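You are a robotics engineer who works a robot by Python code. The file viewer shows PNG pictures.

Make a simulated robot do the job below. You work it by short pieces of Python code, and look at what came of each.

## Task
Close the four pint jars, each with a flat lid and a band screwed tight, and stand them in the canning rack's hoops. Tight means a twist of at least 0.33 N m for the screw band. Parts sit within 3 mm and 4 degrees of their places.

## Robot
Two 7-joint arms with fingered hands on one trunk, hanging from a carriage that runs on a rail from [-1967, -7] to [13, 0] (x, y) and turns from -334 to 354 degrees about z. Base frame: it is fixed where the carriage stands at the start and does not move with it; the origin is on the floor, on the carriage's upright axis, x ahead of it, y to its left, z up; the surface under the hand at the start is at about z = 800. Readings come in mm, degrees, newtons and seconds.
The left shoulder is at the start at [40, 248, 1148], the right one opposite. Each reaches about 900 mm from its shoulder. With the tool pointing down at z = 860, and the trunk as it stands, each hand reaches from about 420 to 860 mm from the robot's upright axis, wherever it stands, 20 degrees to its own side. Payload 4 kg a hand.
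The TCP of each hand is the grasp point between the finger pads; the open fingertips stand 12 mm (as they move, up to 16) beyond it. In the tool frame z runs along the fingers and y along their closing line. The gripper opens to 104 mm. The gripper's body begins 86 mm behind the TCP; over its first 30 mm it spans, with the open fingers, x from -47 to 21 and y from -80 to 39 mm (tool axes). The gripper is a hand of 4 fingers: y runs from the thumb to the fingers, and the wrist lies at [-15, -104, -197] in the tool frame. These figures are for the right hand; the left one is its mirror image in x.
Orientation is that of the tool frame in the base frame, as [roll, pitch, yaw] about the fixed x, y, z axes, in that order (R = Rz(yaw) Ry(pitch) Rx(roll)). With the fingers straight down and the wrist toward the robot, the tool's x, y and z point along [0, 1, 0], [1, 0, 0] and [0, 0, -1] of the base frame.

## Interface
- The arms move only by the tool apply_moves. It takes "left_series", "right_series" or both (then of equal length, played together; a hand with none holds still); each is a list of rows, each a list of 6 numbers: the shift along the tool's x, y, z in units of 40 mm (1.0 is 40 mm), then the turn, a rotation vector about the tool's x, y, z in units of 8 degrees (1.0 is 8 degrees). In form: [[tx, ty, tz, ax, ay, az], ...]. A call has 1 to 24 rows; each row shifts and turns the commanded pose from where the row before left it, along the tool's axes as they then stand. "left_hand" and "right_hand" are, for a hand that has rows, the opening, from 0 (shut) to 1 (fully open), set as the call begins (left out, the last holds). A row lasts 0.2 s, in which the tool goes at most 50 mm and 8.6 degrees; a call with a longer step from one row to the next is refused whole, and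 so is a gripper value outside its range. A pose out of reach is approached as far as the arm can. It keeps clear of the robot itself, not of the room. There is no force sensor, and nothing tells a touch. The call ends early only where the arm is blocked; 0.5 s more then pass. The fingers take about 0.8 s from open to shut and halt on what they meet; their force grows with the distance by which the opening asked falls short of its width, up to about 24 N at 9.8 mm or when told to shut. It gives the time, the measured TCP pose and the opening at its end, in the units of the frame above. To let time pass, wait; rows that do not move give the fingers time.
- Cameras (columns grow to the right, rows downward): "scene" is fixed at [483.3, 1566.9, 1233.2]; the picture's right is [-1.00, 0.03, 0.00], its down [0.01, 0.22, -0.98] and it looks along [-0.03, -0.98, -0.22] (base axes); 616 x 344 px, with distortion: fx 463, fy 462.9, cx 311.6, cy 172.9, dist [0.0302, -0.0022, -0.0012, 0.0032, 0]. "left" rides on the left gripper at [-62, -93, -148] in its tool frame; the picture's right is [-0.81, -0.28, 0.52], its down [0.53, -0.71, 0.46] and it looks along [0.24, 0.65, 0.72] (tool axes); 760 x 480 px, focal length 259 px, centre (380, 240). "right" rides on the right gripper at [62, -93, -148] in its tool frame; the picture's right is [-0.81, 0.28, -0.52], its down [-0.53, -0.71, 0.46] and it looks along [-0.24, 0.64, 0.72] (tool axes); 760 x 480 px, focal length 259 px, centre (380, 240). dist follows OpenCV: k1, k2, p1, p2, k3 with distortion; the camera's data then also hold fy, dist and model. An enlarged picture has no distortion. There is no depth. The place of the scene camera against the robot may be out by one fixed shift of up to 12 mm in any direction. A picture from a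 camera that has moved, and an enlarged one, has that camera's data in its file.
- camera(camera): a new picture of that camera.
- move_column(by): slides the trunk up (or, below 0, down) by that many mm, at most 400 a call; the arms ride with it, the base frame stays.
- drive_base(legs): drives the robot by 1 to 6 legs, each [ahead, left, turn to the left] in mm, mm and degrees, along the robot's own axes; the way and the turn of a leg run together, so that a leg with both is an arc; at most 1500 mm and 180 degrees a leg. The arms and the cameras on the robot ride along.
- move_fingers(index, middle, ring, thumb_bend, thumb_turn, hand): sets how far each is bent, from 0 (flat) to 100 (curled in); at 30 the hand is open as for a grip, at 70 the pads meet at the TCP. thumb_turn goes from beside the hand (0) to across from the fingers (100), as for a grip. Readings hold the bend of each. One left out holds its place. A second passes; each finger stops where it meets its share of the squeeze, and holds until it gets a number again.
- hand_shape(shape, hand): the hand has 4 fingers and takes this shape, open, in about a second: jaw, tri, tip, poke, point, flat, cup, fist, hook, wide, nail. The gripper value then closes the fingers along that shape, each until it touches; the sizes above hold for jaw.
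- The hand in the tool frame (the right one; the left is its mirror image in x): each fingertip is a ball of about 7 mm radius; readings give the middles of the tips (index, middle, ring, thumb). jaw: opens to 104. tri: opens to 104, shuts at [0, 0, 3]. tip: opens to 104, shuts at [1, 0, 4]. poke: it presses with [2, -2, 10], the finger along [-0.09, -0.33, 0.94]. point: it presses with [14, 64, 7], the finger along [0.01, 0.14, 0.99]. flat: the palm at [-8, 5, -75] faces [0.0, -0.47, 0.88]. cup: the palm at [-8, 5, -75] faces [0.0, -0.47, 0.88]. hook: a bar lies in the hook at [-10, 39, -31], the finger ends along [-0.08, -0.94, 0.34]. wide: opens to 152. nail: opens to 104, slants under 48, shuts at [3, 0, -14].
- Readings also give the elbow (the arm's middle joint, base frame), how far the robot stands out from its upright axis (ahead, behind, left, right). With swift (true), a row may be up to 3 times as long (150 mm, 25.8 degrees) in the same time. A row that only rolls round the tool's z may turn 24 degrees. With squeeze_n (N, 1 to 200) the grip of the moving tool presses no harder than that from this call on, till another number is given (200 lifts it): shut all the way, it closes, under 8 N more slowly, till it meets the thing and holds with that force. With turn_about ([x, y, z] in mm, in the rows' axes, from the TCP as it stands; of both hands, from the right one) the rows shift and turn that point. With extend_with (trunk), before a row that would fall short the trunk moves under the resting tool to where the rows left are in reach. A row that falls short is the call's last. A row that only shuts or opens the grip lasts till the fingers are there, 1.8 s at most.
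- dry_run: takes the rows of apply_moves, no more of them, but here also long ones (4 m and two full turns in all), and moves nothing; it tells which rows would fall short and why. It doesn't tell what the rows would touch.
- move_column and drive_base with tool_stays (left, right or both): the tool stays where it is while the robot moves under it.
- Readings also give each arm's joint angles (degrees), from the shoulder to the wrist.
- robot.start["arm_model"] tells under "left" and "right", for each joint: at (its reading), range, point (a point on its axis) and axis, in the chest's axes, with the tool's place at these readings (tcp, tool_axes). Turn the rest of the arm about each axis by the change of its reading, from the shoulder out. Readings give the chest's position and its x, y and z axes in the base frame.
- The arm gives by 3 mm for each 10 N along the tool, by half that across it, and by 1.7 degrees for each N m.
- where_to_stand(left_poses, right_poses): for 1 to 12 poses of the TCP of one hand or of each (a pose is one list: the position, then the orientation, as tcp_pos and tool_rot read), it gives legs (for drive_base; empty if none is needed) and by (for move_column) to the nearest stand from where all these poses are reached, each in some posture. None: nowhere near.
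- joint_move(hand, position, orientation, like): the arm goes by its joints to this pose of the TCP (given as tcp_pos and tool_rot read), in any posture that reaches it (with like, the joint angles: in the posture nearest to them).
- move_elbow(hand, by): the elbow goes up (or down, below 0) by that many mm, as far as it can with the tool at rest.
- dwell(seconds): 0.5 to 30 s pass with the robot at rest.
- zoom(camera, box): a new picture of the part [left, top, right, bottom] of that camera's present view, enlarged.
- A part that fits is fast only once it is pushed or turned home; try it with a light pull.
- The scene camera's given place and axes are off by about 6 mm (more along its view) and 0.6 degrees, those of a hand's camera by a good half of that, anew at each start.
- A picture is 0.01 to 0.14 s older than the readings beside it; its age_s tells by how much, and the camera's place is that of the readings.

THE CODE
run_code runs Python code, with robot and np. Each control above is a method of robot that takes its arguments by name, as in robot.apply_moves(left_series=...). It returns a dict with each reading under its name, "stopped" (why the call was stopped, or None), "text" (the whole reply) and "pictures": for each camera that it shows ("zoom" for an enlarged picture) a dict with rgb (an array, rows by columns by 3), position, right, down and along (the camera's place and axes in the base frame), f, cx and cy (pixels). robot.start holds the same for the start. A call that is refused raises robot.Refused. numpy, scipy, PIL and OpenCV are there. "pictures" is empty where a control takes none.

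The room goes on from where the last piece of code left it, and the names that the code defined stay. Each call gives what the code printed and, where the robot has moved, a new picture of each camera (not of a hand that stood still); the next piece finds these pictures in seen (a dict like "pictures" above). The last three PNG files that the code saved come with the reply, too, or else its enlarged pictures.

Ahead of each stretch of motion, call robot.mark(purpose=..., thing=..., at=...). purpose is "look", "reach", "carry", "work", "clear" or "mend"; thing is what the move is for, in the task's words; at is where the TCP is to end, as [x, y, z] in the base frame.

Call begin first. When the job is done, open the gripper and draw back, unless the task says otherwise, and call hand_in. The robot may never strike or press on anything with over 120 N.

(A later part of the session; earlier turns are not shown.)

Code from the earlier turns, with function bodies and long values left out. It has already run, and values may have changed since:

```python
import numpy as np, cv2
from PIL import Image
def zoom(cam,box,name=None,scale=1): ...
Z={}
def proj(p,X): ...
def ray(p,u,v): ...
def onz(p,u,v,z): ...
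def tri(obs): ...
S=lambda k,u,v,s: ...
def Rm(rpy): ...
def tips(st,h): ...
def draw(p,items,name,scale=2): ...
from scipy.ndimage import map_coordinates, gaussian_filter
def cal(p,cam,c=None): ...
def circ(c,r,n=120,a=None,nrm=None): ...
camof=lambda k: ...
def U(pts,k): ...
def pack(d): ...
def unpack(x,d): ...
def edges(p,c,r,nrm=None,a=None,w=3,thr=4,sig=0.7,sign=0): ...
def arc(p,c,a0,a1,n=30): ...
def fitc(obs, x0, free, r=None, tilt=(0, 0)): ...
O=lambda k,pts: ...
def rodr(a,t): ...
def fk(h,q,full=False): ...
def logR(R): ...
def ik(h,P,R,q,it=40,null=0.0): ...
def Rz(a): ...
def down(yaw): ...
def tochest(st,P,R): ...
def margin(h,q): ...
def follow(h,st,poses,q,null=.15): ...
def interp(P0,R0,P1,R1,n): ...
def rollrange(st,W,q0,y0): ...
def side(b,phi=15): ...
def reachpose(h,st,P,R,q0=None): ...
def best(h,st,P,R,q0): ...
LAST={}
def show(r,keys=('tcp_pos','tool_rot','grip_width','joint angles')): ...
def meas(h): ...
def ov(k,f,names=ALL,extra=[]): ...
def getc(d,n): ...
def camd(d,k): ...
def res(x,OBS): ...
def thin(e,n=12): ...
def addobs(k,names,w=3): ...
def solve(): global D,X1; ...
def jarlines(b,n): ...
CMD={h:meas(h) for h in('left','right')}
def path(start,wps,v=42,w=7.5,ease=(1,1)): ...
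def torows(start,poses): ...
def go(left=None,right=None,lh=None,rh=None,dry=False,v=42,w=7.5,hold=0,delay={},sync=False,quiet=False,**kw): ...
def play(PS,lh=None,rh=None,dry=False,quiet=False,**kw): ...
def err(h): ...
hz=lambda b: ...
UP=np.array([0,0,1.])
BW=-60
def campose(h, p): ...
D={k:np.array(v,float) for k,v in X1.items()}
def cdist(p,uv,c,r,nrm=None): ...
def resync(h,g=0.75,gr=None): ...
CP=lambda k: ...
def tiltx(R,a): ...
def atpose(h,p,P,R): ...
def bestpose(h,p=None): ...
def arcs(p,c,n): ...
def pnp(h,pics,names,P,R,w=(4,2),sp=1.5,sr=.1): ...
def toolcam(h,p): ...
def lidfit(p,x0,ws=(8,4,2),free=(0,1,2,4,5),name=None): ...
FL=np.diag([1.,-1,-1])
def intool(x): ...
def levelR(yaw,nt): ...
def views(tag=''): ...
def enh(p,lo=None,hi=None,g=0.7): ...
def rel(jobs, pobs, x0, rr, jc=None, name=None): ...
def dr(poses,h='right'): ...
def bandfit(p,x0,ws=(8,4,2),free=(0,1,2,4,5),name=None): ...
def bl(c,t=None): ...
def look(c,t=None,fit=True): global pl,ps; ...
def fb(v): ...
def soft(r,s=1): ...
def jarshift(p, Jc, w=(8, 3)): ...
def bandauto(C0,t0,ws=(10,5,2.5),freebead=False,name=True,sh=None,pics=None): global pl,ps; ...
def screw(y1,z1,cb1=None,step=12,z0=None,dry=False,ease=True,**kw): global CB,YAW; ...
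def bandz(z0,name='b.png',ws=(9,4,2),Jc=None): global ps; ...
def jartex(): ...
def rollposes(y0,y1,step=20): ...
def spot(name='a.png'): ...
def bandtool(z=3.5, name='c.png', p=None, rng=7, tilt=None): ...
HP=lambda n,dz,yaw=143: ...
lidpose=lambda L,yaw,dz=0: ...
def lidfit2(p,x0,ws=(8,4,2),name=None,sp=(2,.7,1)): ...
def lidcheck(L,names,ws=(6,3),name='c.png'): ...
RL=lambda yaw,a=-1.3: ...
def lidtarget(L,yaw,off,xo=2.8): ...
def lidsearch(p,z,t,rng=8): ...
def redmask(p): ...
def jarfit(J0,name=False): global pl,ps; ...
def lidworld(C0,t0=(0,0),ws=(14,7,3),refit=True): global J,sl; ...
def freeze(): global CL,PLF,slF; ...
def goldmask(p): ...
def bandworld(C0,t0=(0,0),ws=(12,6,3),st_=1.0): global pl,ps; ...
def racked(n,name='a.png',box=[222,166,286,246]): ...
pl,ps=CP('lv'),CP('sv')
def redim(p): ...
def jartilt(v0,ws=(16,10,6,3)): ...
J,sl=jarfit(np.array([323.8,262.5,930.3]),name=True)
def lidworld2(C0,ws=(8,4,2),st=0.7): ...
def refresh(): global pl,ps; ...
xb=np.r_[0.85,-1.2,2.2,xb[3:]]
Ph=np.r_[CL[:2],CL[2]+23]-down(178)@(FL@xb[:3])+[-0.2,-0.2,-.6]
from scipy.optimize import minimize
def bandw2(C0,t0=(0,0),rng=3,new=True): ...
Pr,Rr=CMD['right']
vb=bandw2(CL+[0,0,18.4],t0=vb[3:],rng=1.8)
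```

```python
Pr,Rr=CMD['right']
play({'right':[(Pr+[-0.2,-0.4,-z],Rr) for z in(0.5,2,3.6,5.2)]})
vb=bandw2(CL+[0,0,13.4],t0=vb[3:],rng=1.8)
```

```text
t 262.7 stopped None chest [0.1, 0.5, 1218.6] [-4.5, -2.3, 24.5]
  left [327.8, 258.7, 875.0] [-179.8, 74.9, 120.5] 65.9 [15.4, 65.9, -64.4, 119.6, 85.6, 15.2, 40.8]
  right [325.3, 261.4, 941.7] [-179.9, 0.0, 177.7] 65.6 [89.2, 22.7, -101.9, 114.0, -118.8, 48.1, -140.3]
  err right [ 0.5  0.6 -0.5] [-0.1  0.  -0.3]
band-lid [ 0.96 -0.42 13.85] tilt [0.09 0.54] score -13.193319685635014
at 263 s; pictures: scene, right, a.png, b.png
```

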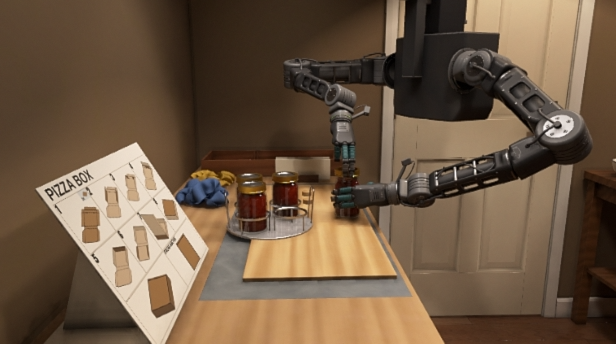

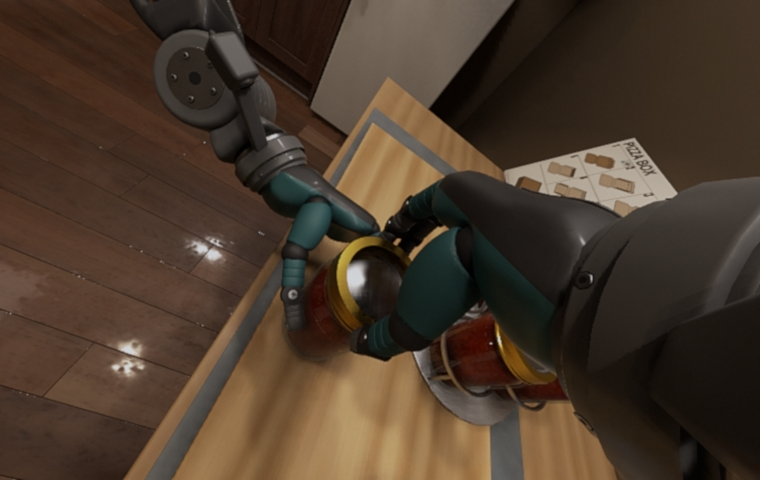

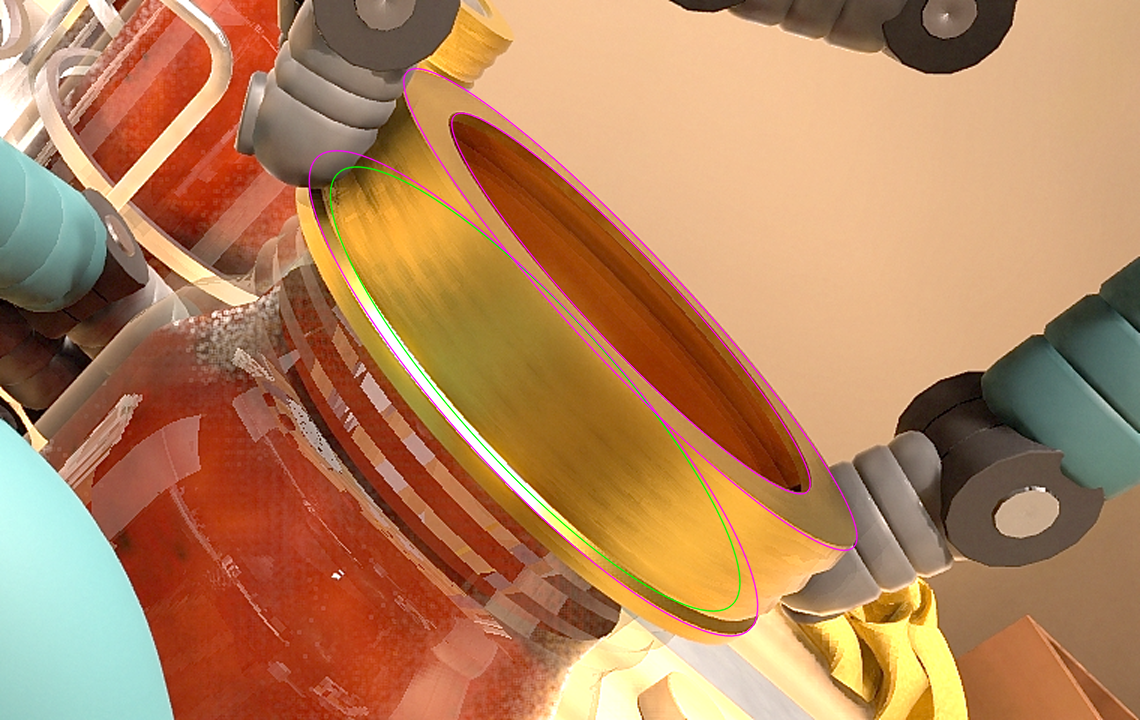

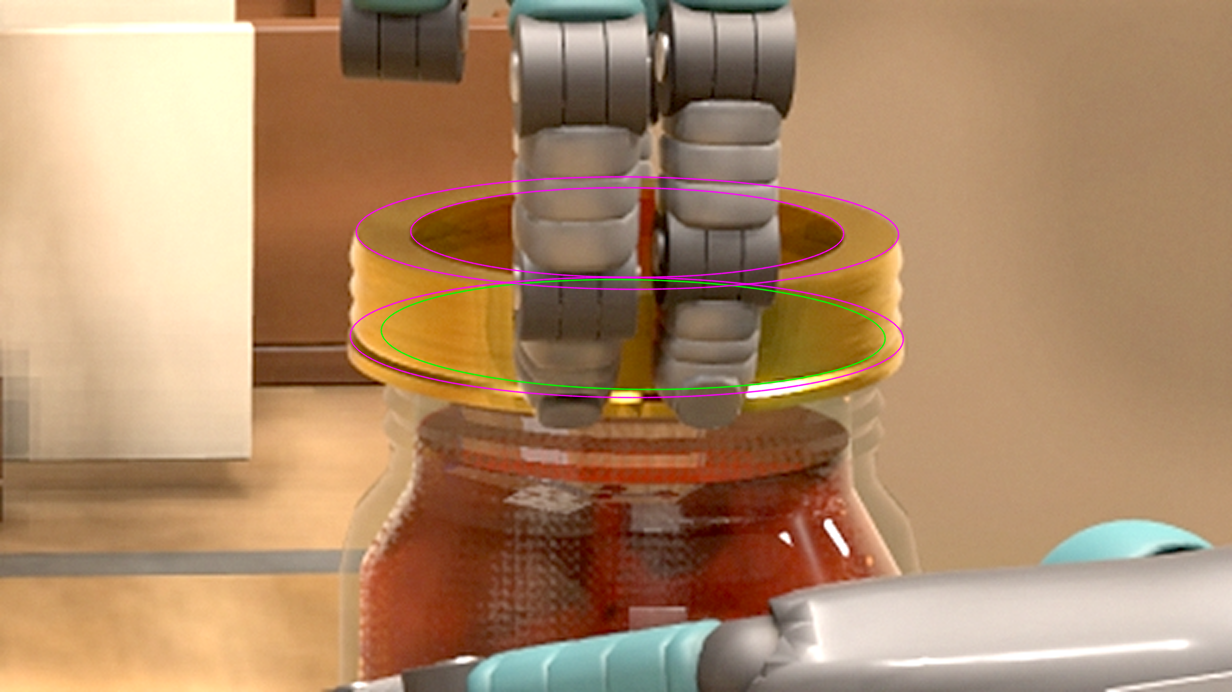

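```python
J2=J.copy()
Pr,Rr=CMD['right']
play({'right':[(Pr+[-0.5,0.4,-z],Rr) for z in(0.8,2.5,4.2,5.6)]})
h1=bandz(10.4,name=None)
vb=bandw2(CL+[0,0.5,9.1],t0=vb[3:],rng=1.2)
xb2=bandtool(z=2.3,rng=4,name=None)
```

```text
t 263.7 stopped None chest [0.1, 0.7, 1218.6] [-4.5, -2.3, 24.5]
  left [327.8, 258.7, 875.0] [-179.8, 74.9, 120.5] 65.9 [15.4, 65.9, -64.5, 119.6, 85.6, 15.2, 40.8]
  right [322.9, 261.3, 937.2] [179.8, 0.0, 177.8] 65.2 [88.6, 22.5, -102.2, 113.8, -119.7, 47.8, -139.9]
  err right [-1.4  0.1  0.6] [ 0.2  -0.01 -0.2 ]
band top over rim 10.65 dx -0.12 n 42
band-lid [-0.08  0.55  9.58] tilt [0.43 0.23] score -13.343659785230313
band in tool (x,y,up) 1.37 1.54 2.3
at 264 s; pictures: scene, right, a.png, b.png
```

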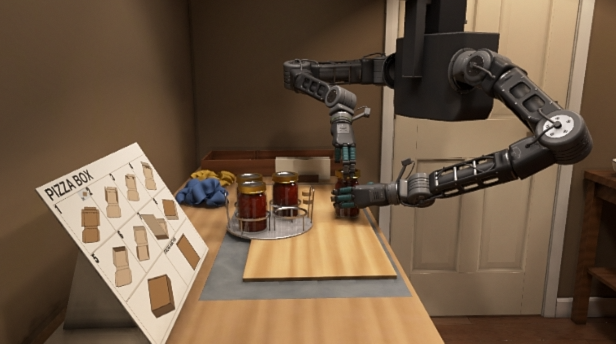

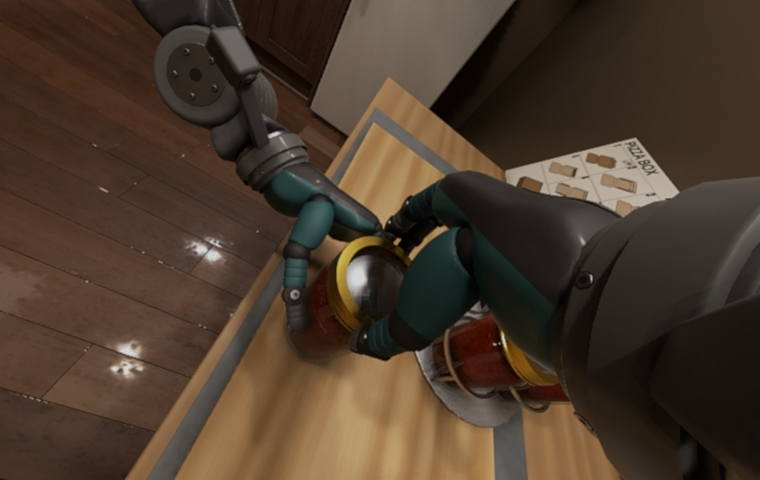

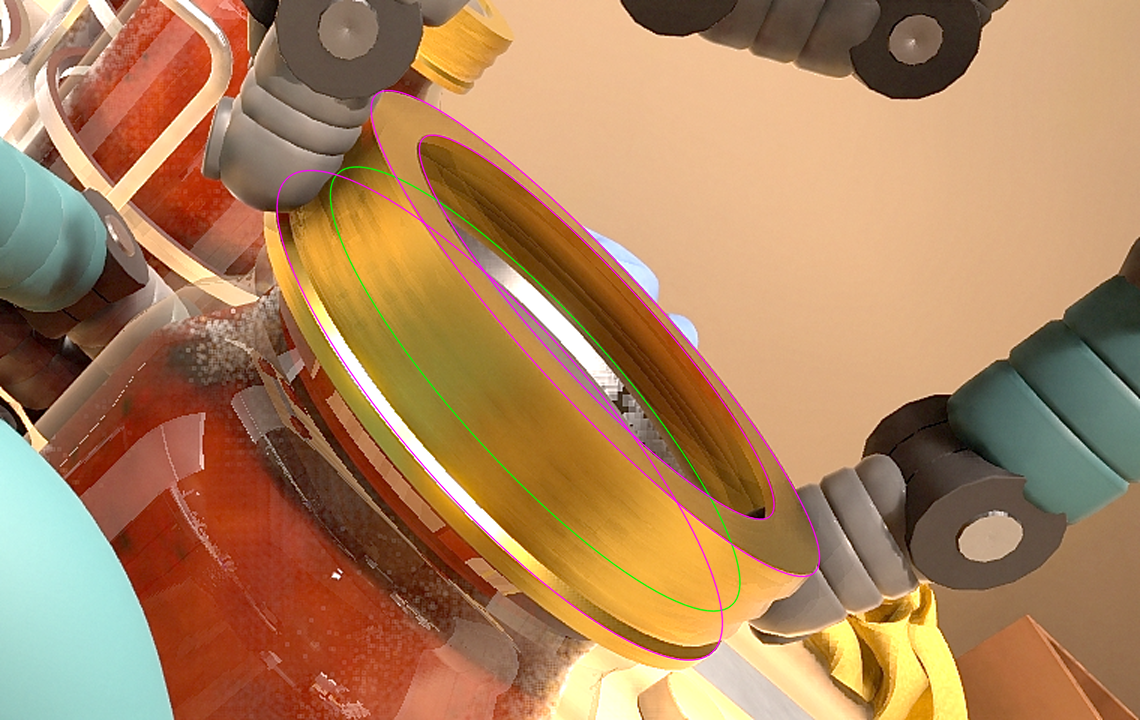

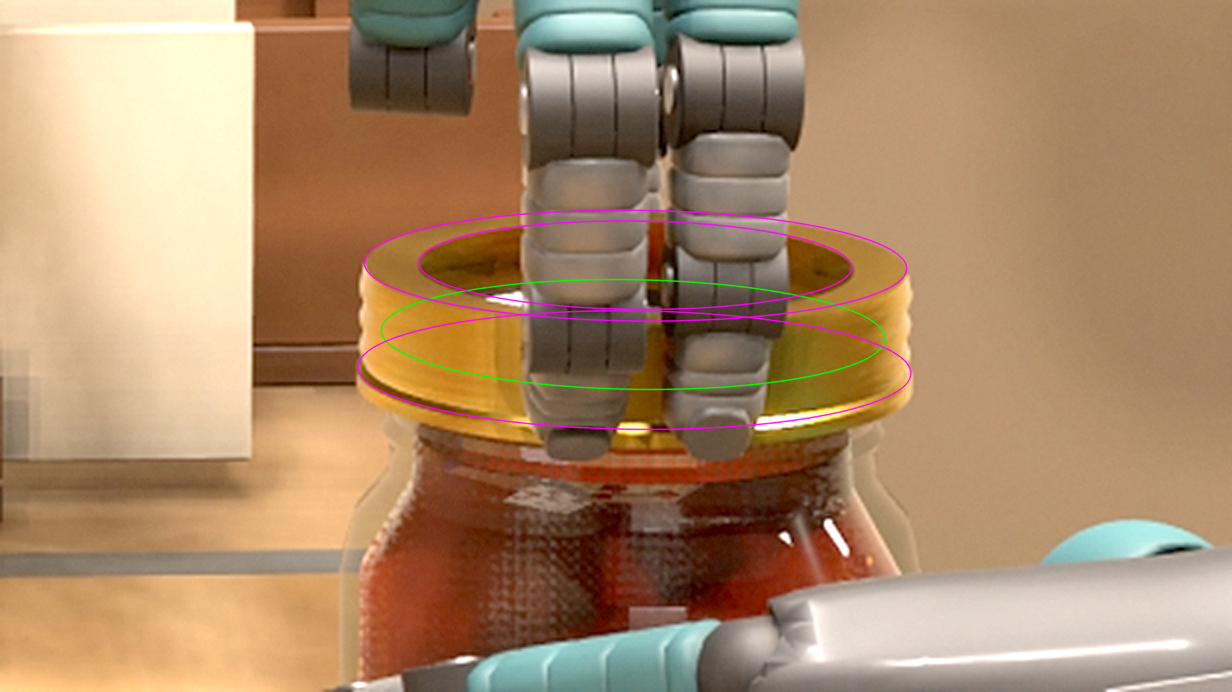

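```python
robot.mark(purpose='work',thing='screw band on jar 4',at=[323,262.8,931])
cbt=np.array([1.5,1.3,0]);CB=CMD['right'][0]+CMD['right'][1]@cbt;print(CB)
zs=CMD['right'][0][2]-0.2
screw(21,zs-157/360*6.35,z0=zs,cb1=[323.1,262.9])
h=bandz(7.8,name=None)
if abs(h-7.8)<0.9:
    screw(-136,zs-314/360*6.35)
    bandz(5.0)
```

```text
[322.85 262.57 936.61]
t 267.2 stopped None chest [-0.6, 0.8, 1218.4] [-4.5, -2.4, 24.5]
  left [328.0, 258.6, 875.0] [-179.9, 74.9, 120.1] 65.8 [15.4, 66.2, -64.2, 120.0, 86.0, 14.8, 40.6]
  right [321.8, 263.1, 935.7] [179.7, -0.1, 21.1] 67.3 [88.3, -15.6, -102.1, 71.5, -87.5, 115.7, 0.8]
  err right [ 0.6 -0.5  2.1] [-0.24 -0.2   0.1 ]
  elbow [365.6, 25.4, 1201.4] tips [[9.4, 42.3, 3.6], [-9.0, 40.3, 4.2], [-25.6, -4.4, -66.2], [-0.1, -39.8, 2.3]] left (array([2.2, 0.6, 1.5]), array([0.07, 0.07, 0.  ]))
band top over rim 7.87 dx 0.16 n 41
t 270.9 stopped None chest [0.5, -0.3, 1215.5] [-4.5, -2.4, 24.5]
  left [328.0, 258.3, 875.3] [179.1, 75.0, 119.2] 67.1 [15.3, 66.3, -64.0, 120.3, 86.3, 14.9, 40.2]
  right [326.1, 264.2, 933.3] [-179.7, -0.1, -135.8] 66.3 [83.1, 19.1, -95.2, 96.8, -74.8, 53.0, 140.3]
  err right [1.  1.2 2.4] [-0.29 -0.14  0.2 ]
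  elbow [457.2, -146.7, 1175.5] tips [[9.4, 42.3, 3.6], [-9.5, 40.5, 4.6], [-25.6, -4.4, -66.2], [0.8, -39.7, 2.8]] left (array([2.2, 0.3, 1.8]), array([ 0.12, -0.2 ,  0.07]))
band top over rim 5.1 dx 0.35 n 46
at 271 s; pictures: scene, right, b.png
```

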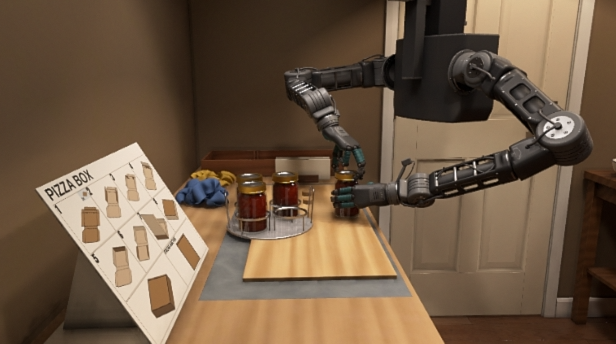

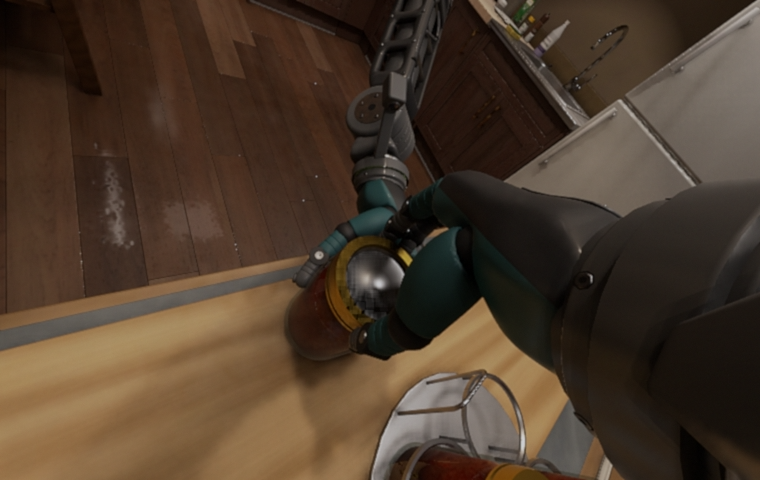

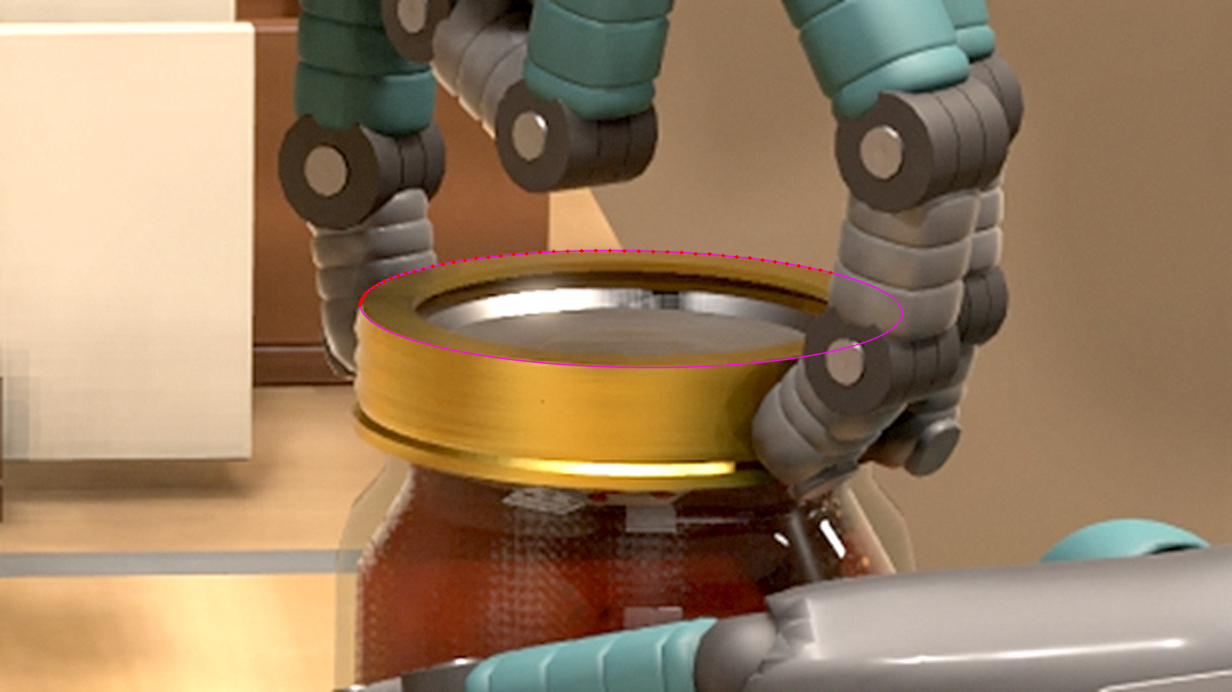

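```python
Rr=CMD['right'][1];Pc=np.array([324.3,263.8,932.7])
ps_=[CMD['right']]*2+[(Pc,Rr)]
old=CMD['right'];CMD['right']=(Pc,Rr);rl=rollposes(-136,178);CMD['right']=old
play({'right':ps_+rl},rh=0.92)
YAW=178
xb=bandtool(z=2.5,rng=4);h=bandz(5.1,name=None)
```

```text
t 276.3 stopped None chest [0.5, -0.8, 1220.9] [-4.5, -2.4, 24.5]
  left [328.0, 258.4, 874.5] [-179.8, 75.1, 120.4] 66.3 [15.3, 65.7, -64.5, 119.3, 84.6, 15.2, 41.7]
  right [324.9, 265.9, 933.9] [-179.9, 0.3, 178.2] 96.3 [95.7, 19.6, -109.7, 112.7, -118.3, 41.5, -135.7]
  err right [0.6 2.1 1.2] [-0.11 -0.3   0.2 ]
band in tool (x,y,up) 2.1 -2.05 2.5
band top over rim 5.19 dx -0.1 n 41
at 276 s; pictures: scene, right, c.png
```

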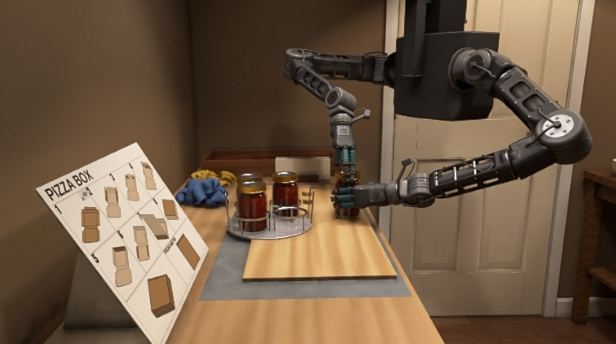

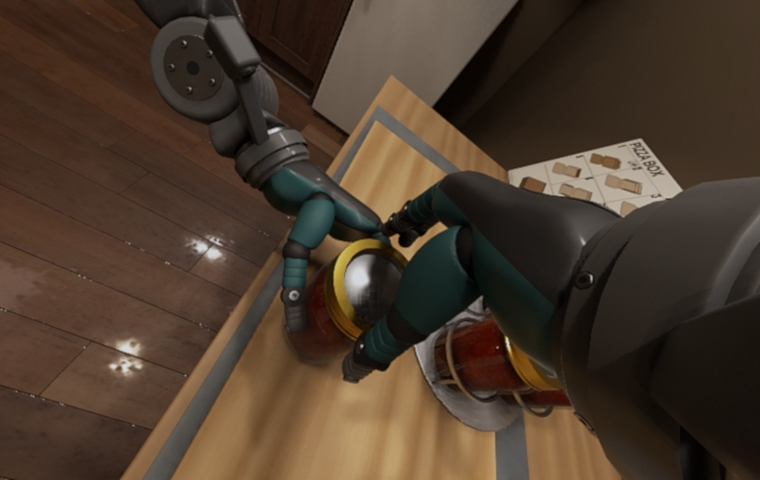

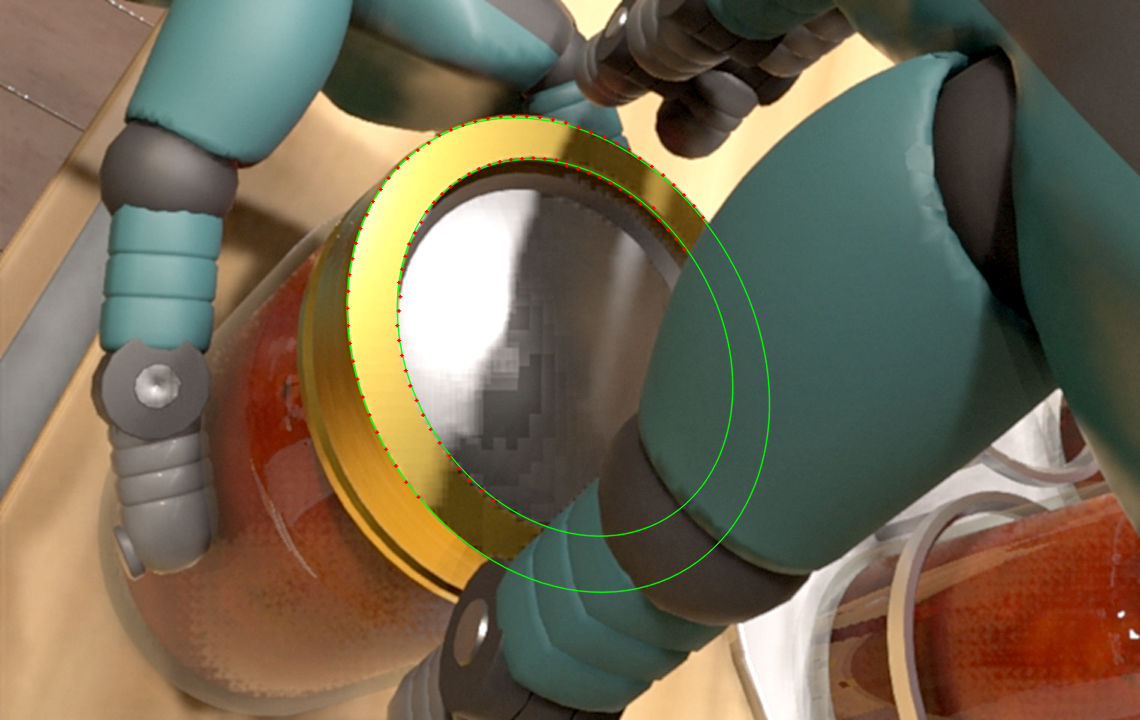

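```python
cbt=np.array([0.6,-0.7,0])
go(right=[(CMD['right'][0]+[-1.4,-1.1,0],CMD['right'][1])],rh=0.0,squeeze_n=200,hold=6)
xb=bandtool(z=2.5,rng=4,name=None);cbt=np.array([xb[0],-xb[1],0])
CB=CMD['right'][0]+CMD['right'][1]@cbt;print(CB)
zs=CMD['right'][0][2]
screw(22,zs-156/360*6.35-0.5,z0=zs-0.5,cb1=[323.0,262.8],step=10)
bandz(2.4)
```

```text
t 278.1 stopped None chest [0.6, -0.9, 1220.9] [-4.5, -2.4, 24.5]
  left [328.0, 258.4, 874.5] [-179.5, 75.1, 120.7] 66.3 [15.3, 65.7, -64.5, 119.3, 84.7, 15.2, 41.7]
  right [323.5, 263.3, 932.3] [-179.9, 0.4, 178.0] 69.1 [95.7, 19.7, -109.7, 113.1, -118.6, 41.7, -135.2]
  err right [ 0.6  0.6 -0.4] [-0.11 -0.4  -0.  ]
band in tool (x,y,up) 0.84 -0.49 2.5
[322.04 262.24 932.7 ]
t 282.1 stopped None chest [0.3, 0.2, 1218.8] [-4.5, -2.4, 24.5]
  left [328.2, 258.4, 874.7] [-179.5, 74.9, 120.2] 66.2 [15.7, 66.0, -64.5, 119.6, 84.1, 14.6, 42.5]
  right [323.4, 263.3, 929.7] [-180.0, -0.4, 22.6] 64.9 [86.8, -15.1, -101.8, 72.1, -90.1, 115.7, -0.3]
  err right [1.  1.3 0.3] [ 0.15 -0.37  0.6 ]
  elbow [368.1, 23.0, 1196.0] tips [[9.2, 39.7, 3.9], [-8.7, 39.8, 4.5], [-24.6, -4.2, -66.1], [-5.1, -41.2, 3.0]] left (array([2.4, 0.4, 1.2]), array([ 0.02,  0.16, -0.28]))
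band top over rim 2.55 dx 0.26 n 43
at 282 s; pictures: scene, right, b.png
```

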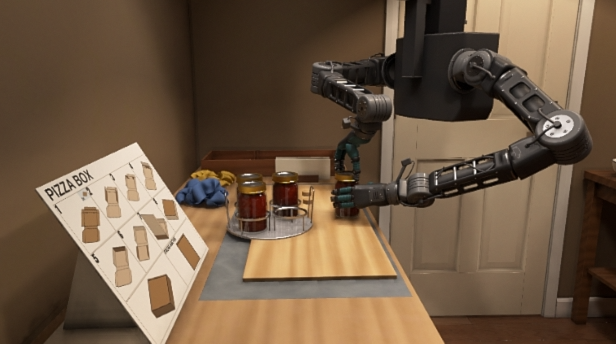

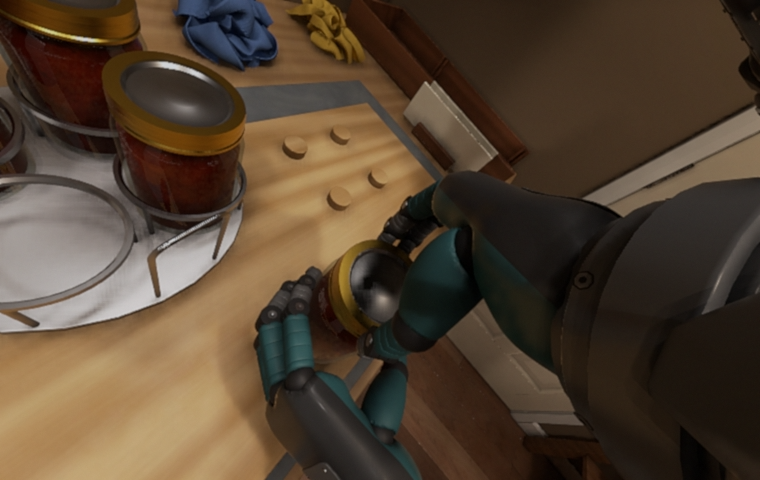

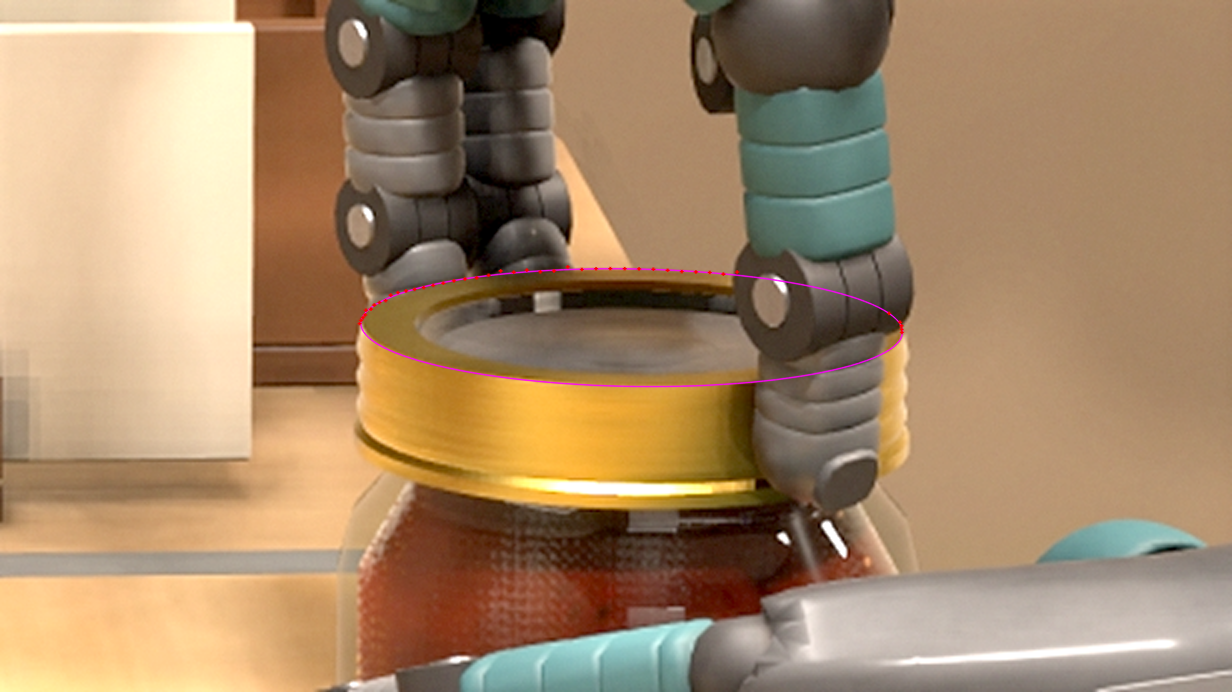

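```python
s0=spot()
screw(9,CB[2]-0.25,step=3.3,ease=False)
s1=spot()
Image.fromarray(np.vstack([s0['rgb'],s1['rgb']])).resize((900,int(900*2*s0['rgb'].shape[0]/s0['rgb'].shape[1]))).save('a.png')
bandz(2.3,name=None);xb=bandtool(z=2.3,rng=6)
```

```text
t 283.4 stopped None chest [0.7, -0.2, 1218.2] [-4.5, -2.4, 24.5]
  left [327.3, 256.2, 875.8] [-179.1, 74.7, 119.6] 64.9 [16.6, 66.2, -64.9, 119.6, 82.3, 13.7, 44.5]
  right [320.3, 263.1, 929.8] [-180.0, 0.1, 10.8] 60.5 [87.0, -15.9, -102.0, 67.5, -83.4, 115.2, 8.2]
  err right [-1.9  0.9  0.6] [-0.02  0.1   1.8 ]
  elbow [363.9, 27.7, 1198.2] tips [[9.2, 39.7, 3.9], [-8.7, 39.8, 4.5], [-24.6, -4.2, -66.1], [-5.1, -41.2, 3.0]] left (array([ 1.5, -1.8,  2.3]), array([ 0.14,  0.35, -1.27]))
band top over rim 2.37 dx -0.2 n 41
band in tool (x,y,up) 0.84 0.97 2.3
at 283 s; pictures: scene, right, a.png, c.png
```

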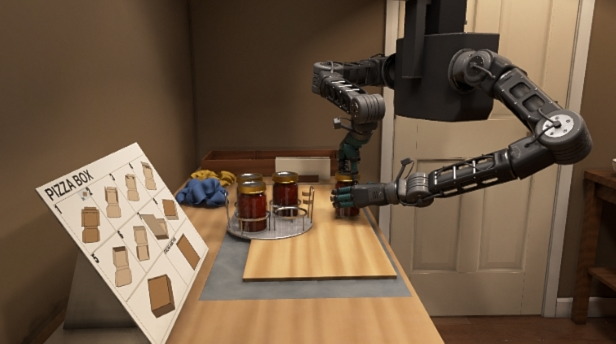

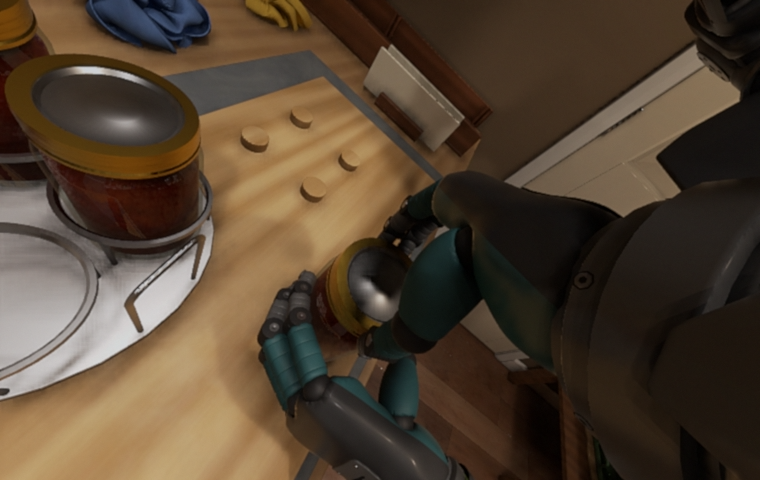

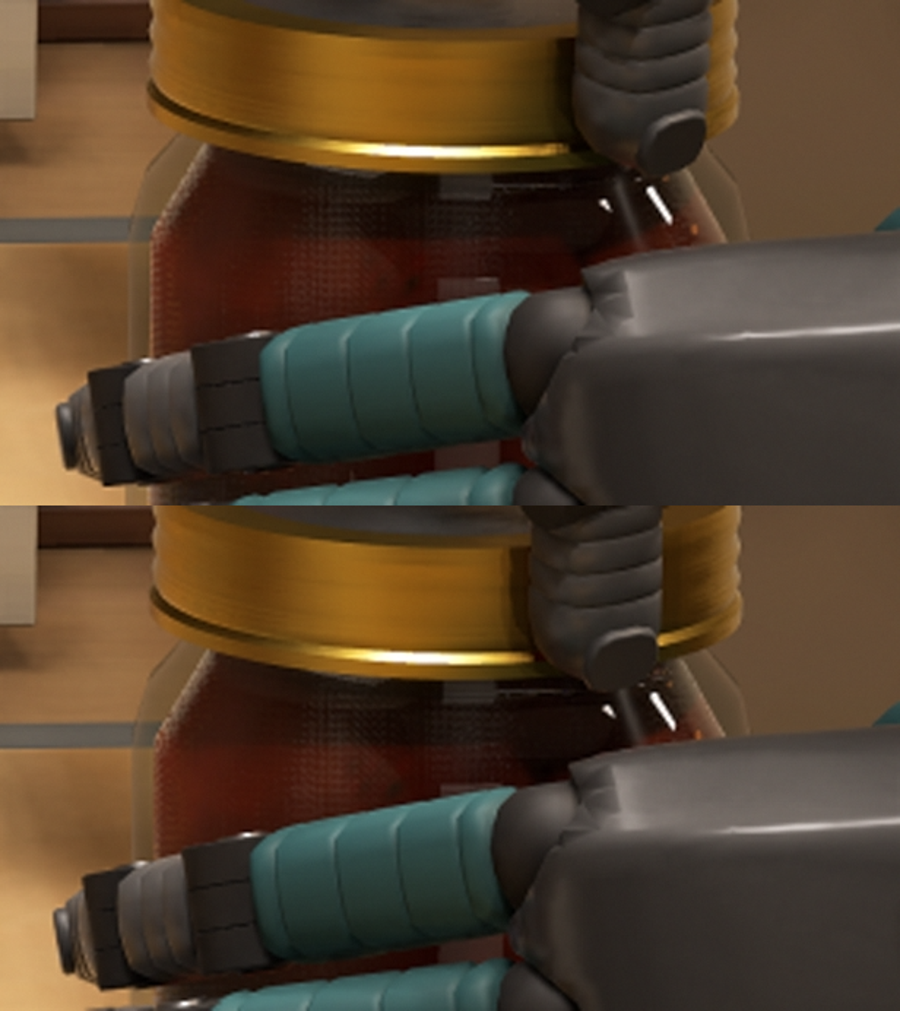

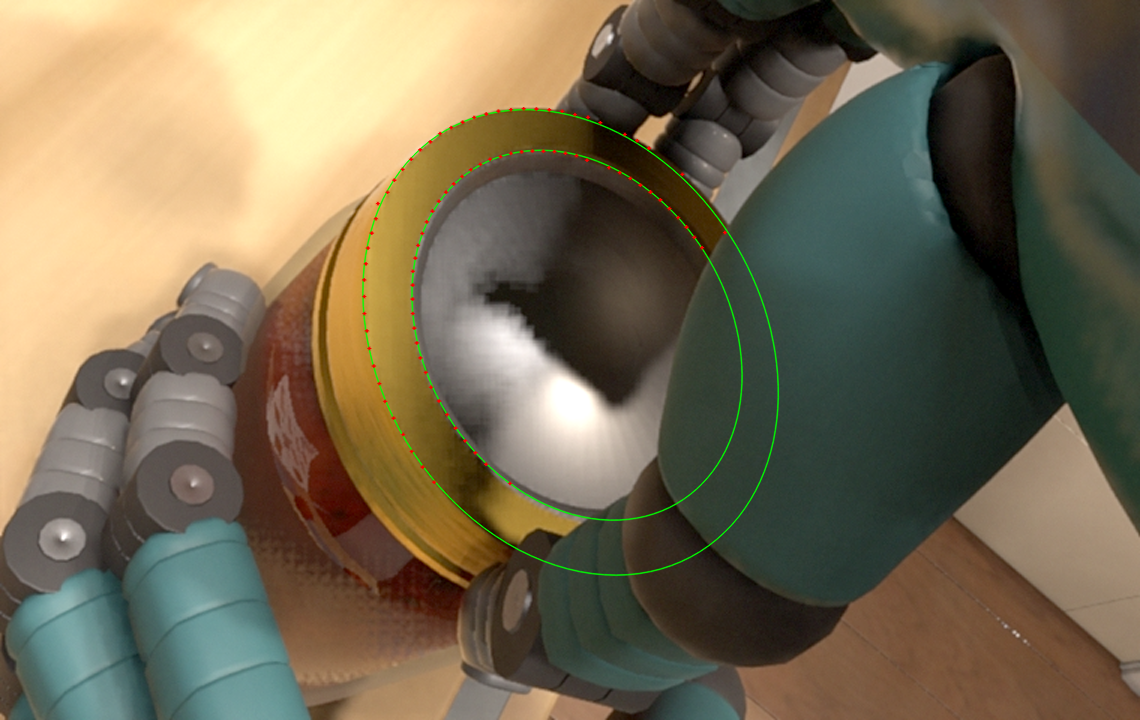

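```python
robot.mark(purpose='carry',thing='jar 4 to the canning rack hoop',at=[490.8,389.7,934.5])
Pl,Rl=CMD['left'];Pr,Rr=CMD['right']
ZG=Pr[2]+0.5
go(left=[(Pl+1.0*UP,Rl)],lh=1.0,hold=1,quiet=True)
Pl=CMD['left'][0]
lp=path(CMD['left'],[(Pl-60*hz(BW)+4*UP,Rl),(np.r_[262,385,895.],side(-52))],32,7.5)[1](7)
rp=[CMD['right']]*3+path(CMD['right'],[(Pr+20*UP,Rr)],10,7.5)[1](4)
play({'left':lp,'right':rp})
xb=bandtool(z=2.0,rng=5)
p=zoom('scene',[305,130,395,220],'a.png')
```

```text
t 286.7 stopped None chest [-1.5, 1.2, 1219.2] [-4.5, -2.3, 24.5]
  left [262.1, 383.7, 894.4] [-179.4, 74.6, 128.7] 100.8 [17.4, 86.8, -70.2, 120.3, 69.7, 29.8, 68.4]
  right [322.3, 261.3, 947.5] [-179.9, -0.1, 9.0] 60.6 [89.2, -15.2, -101.3, 68.4, -80.7, 115.8, 10.0]
  err left [ 0.1 -1.3 -0.6] [0.22 0.37 0.12]
  err right [ 0.1 -0.9 -1.7] [ 0.11 -0.08  0.  ]
band in tool (x,y,up) 2.56 0.52 2.0
at 287 s; pictures: scene, right, left, c.png, a.png
```

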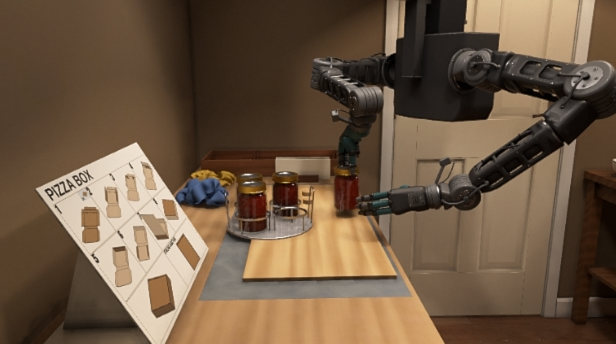

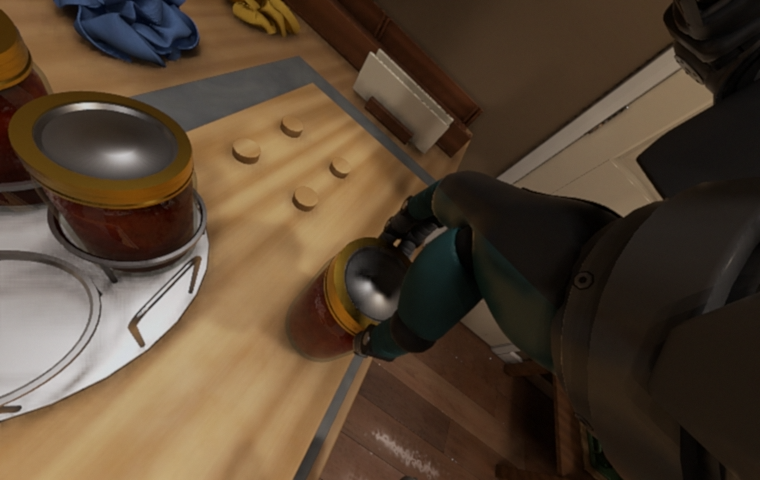

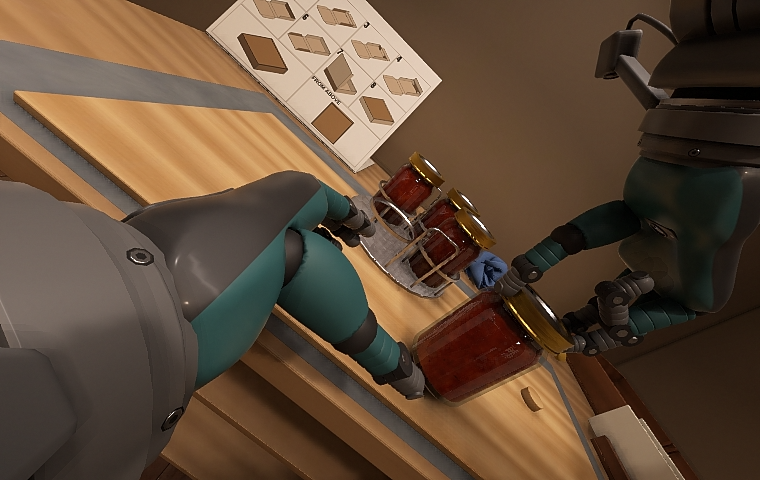

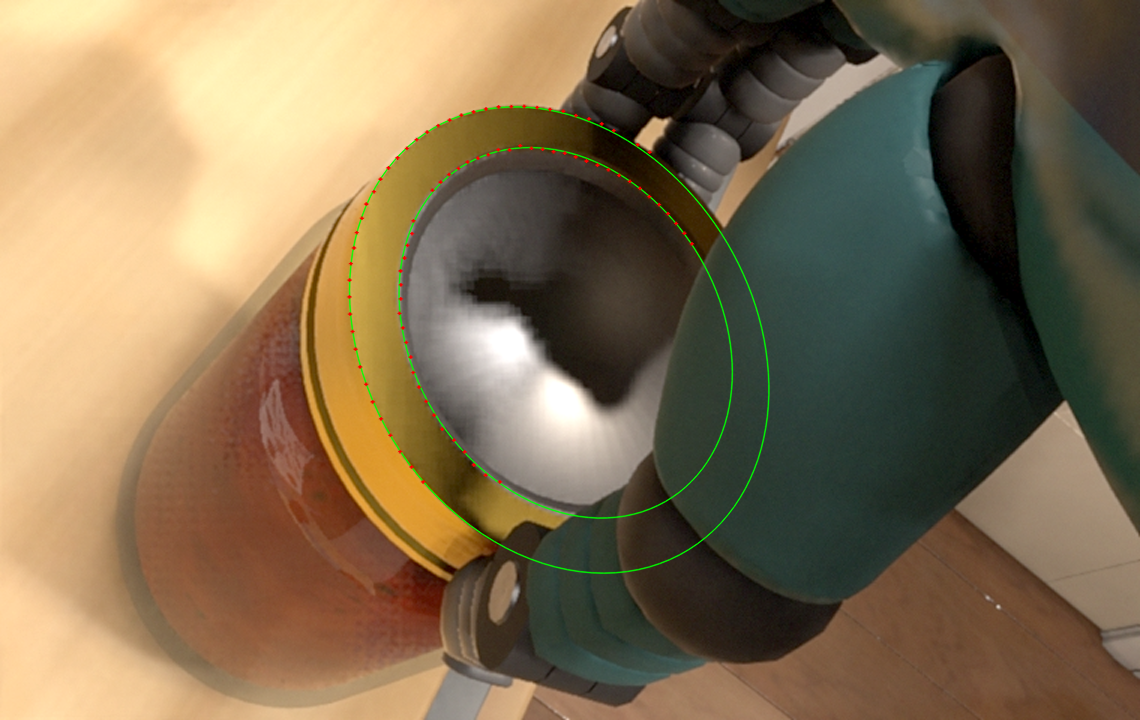

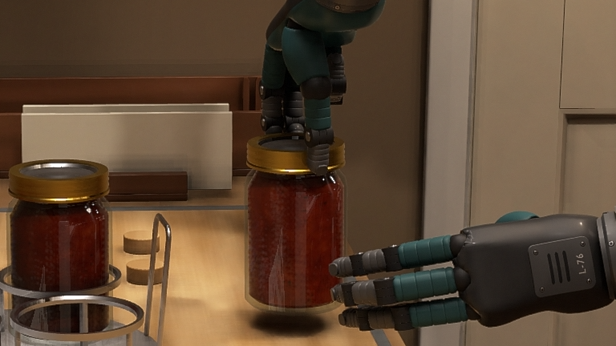

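```python
jt=np.array([3.0,0.2,0]);YR=53
wr=[(np.r_[331,272,ZG+98],down(18)),(np.r_[392,335,ZG+128],down(34)),(HP('H4',124,YR)+[-26,-12,0],down(48)),(HP('H4',90,YR),down(YR)),(HP('H4',60,YR),down(YR))]
PS=go(right=wr,dry=True,v=28,w=7.5)
print(np.array([p[0] for p in PS['right']]).round(0))
dr(PS['right'][::3]+[PS['right'][-1],(HP('H4',4,YR),down(YR)),(HP('H4',50,YR),down(YR)),(np.r_[430,250,1030.],down(75))])
```

```text
right 13 rows: right hand would fall short: row 7, 9 (row 7: joint 2, 6 at its end (1 is at the shoulder); short by 32.0 mm and 5.0 degrees; no clear posture reaches the last pose from here; it does with the tool turned by [30.0, 4.0, 0.0] degrees about the base axes; with extend_with the robot looks for a place from which the rows are in reach)
right fingertips at the last pose, as now bent (base frame): [[527.0, 371.0, 985.0], [515.0, 357.0, 985.0], [471.0, 370.0, 1055.0], [455.0, 411.0, 986.0]]
[[ 322.  262.  964.]
 [ 324.  264.  992.]
 [ 328.  269. 1018.]
 [ 335.  277. 1035.]
 [ 353.  297. 1047.]
 [ 376.  321. 1056.]
 [ 400.  340. 1058.]
 [ 426.  357. 1057.]
 [ 453.  370. 1055.]
 [ 475.  381. 1046.]
 [ 489.  387. 1019.]
 [ 489.  387. 1000.]
 [ 489.  387.  990.]]
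right hand would fall short: row 3, 4, 5, 6, 7, 8 (row 3: joint 2, 6 at its end (1 is at the shoulder); short by 24.0 mm and 4.0 degrees; another posture of the arm reaches the last pose; with extend_with the robot looks for a place from which the rows are in reach)
at 287 s; pictures: scene
```

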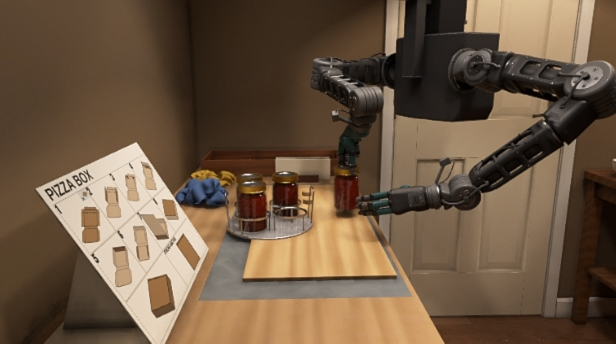

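```python
YR=143
wr=[(np.r_[331,272,ZG+98],down(40)),(np.r_[392,335,ZG+128],down(88)),(HP('H4',124,YR)+[-26,-12,0],down(124)),(HP('H4',90,YR)+[0,-0.5,0],down(140)),(HP('H4',60,YR)+[0,-0.5,0],down(YR))]
PS=go(right=wr,dry=True,v=28,w=7.5)
print(np.array([p[0] for p in PS['right']]).round(0))
dr(PS['right'][::3]+[PS['right'][-1],(HP('H4',4,YR),down(YR)),(HP('H4',50,YR),down(YR)),(np.r_[430,250,1030.],down(145))])
```

```text
right 20 rows: every row is in reach
right fingertips at the last pose, as now bent (base frame): [[510.0, 425.0, 986.0], [524.0, 413.0, 986.0], [511.0, 369.0, 1056.0], [470.0, 354.0, 986.0]]
[[ 322.  262.  959.]
 [ 323.  263.  978.]
 [ 325.  266. 1000.]
 [ 328.  269. 1018.]
 [ 332.  273. 1029.]
 [ 337.  279. 1037.]
 [ 345.  289. 1044.]
 [ 355.  300. 1049.]
 [ 366.  312. 1054.]
 [ 378.  323. 1056.]
 [ 391.  334. 1058.]
 [ 405.  344. 1058.]
 [ 422.  353. 1057.]
 [ 439.  362. 1056.]
 [ 455.  370. 1055.]
 [ 470.  377. 1053.]
 [ 485.  384. 1041.]
 [ 493.  387. 1019.]
 [ 493.  387. 1001.]
 [ 493.  387.  990.]]
every row is in reach
at 287 s; pictures: scene
```

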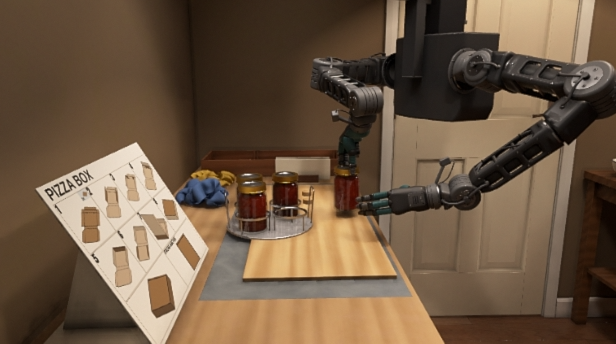

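```python
play(PS);YAW=143
xb=bandtool(z=2.0,rng=6,name=None)
P,R=meas('right');c=P+R@(FL@xb[:3]);print('band top',c,'hoop',D['H4'],LAST['right_fingertips'])
H=np.r_[D['H4'],857.4];b=np.r_[D['H4'],866.5]
Z['sv']=zoom('scene',[258,156,322,226]);Z['rv']=zoom('right',[255,225,420,390]);Z['lv']=zoom('left',[360,110,490,240])
for k,f in(('sv','a.png'),('lv','b.png'),('rv','c.png')):
    draw(enh(CP(k)),jarlines(b,UP)[:3]+bl(b+124*UP)+[('line',circ(H,41.7),(0,255,255))],f,1.5 if k!='sv' else 2.2)
```

```text
t 291.9 stopped None chest [-1.6, 1.1, 1219.3] [-4.5, -2.4, 24.5]
  left [261.8, 383.2, 894.2] [-179.2, 74.6, 128.8] 100.8 [17.4, 86.8, -70.2, 120.3, 69.6, 29.8, 68.4]
  right [492.8, 388.3, 990.2] [179.8, 0.3, 142.8] 61.5 [90.0, 2.2, -95.3, 70.4, -115.8, 58.2, -130.8]
  err right [-0.3  1.   0.5] [-0.02 -0.36 -0.2 ]
band in tool (x,y,up) 4.08 0.01 2.0
band top [489.54 390.77 992.18] hoop [490.84 389.72] [[9.2, 39.7, 3.8], [-9.2, 40.4, 3.9], [-24.6, -4.2, -66.1], [0.1, -41.4, 2.3]]
at 292 s; pictures: scene, right, a.png, b.png, c.png
```

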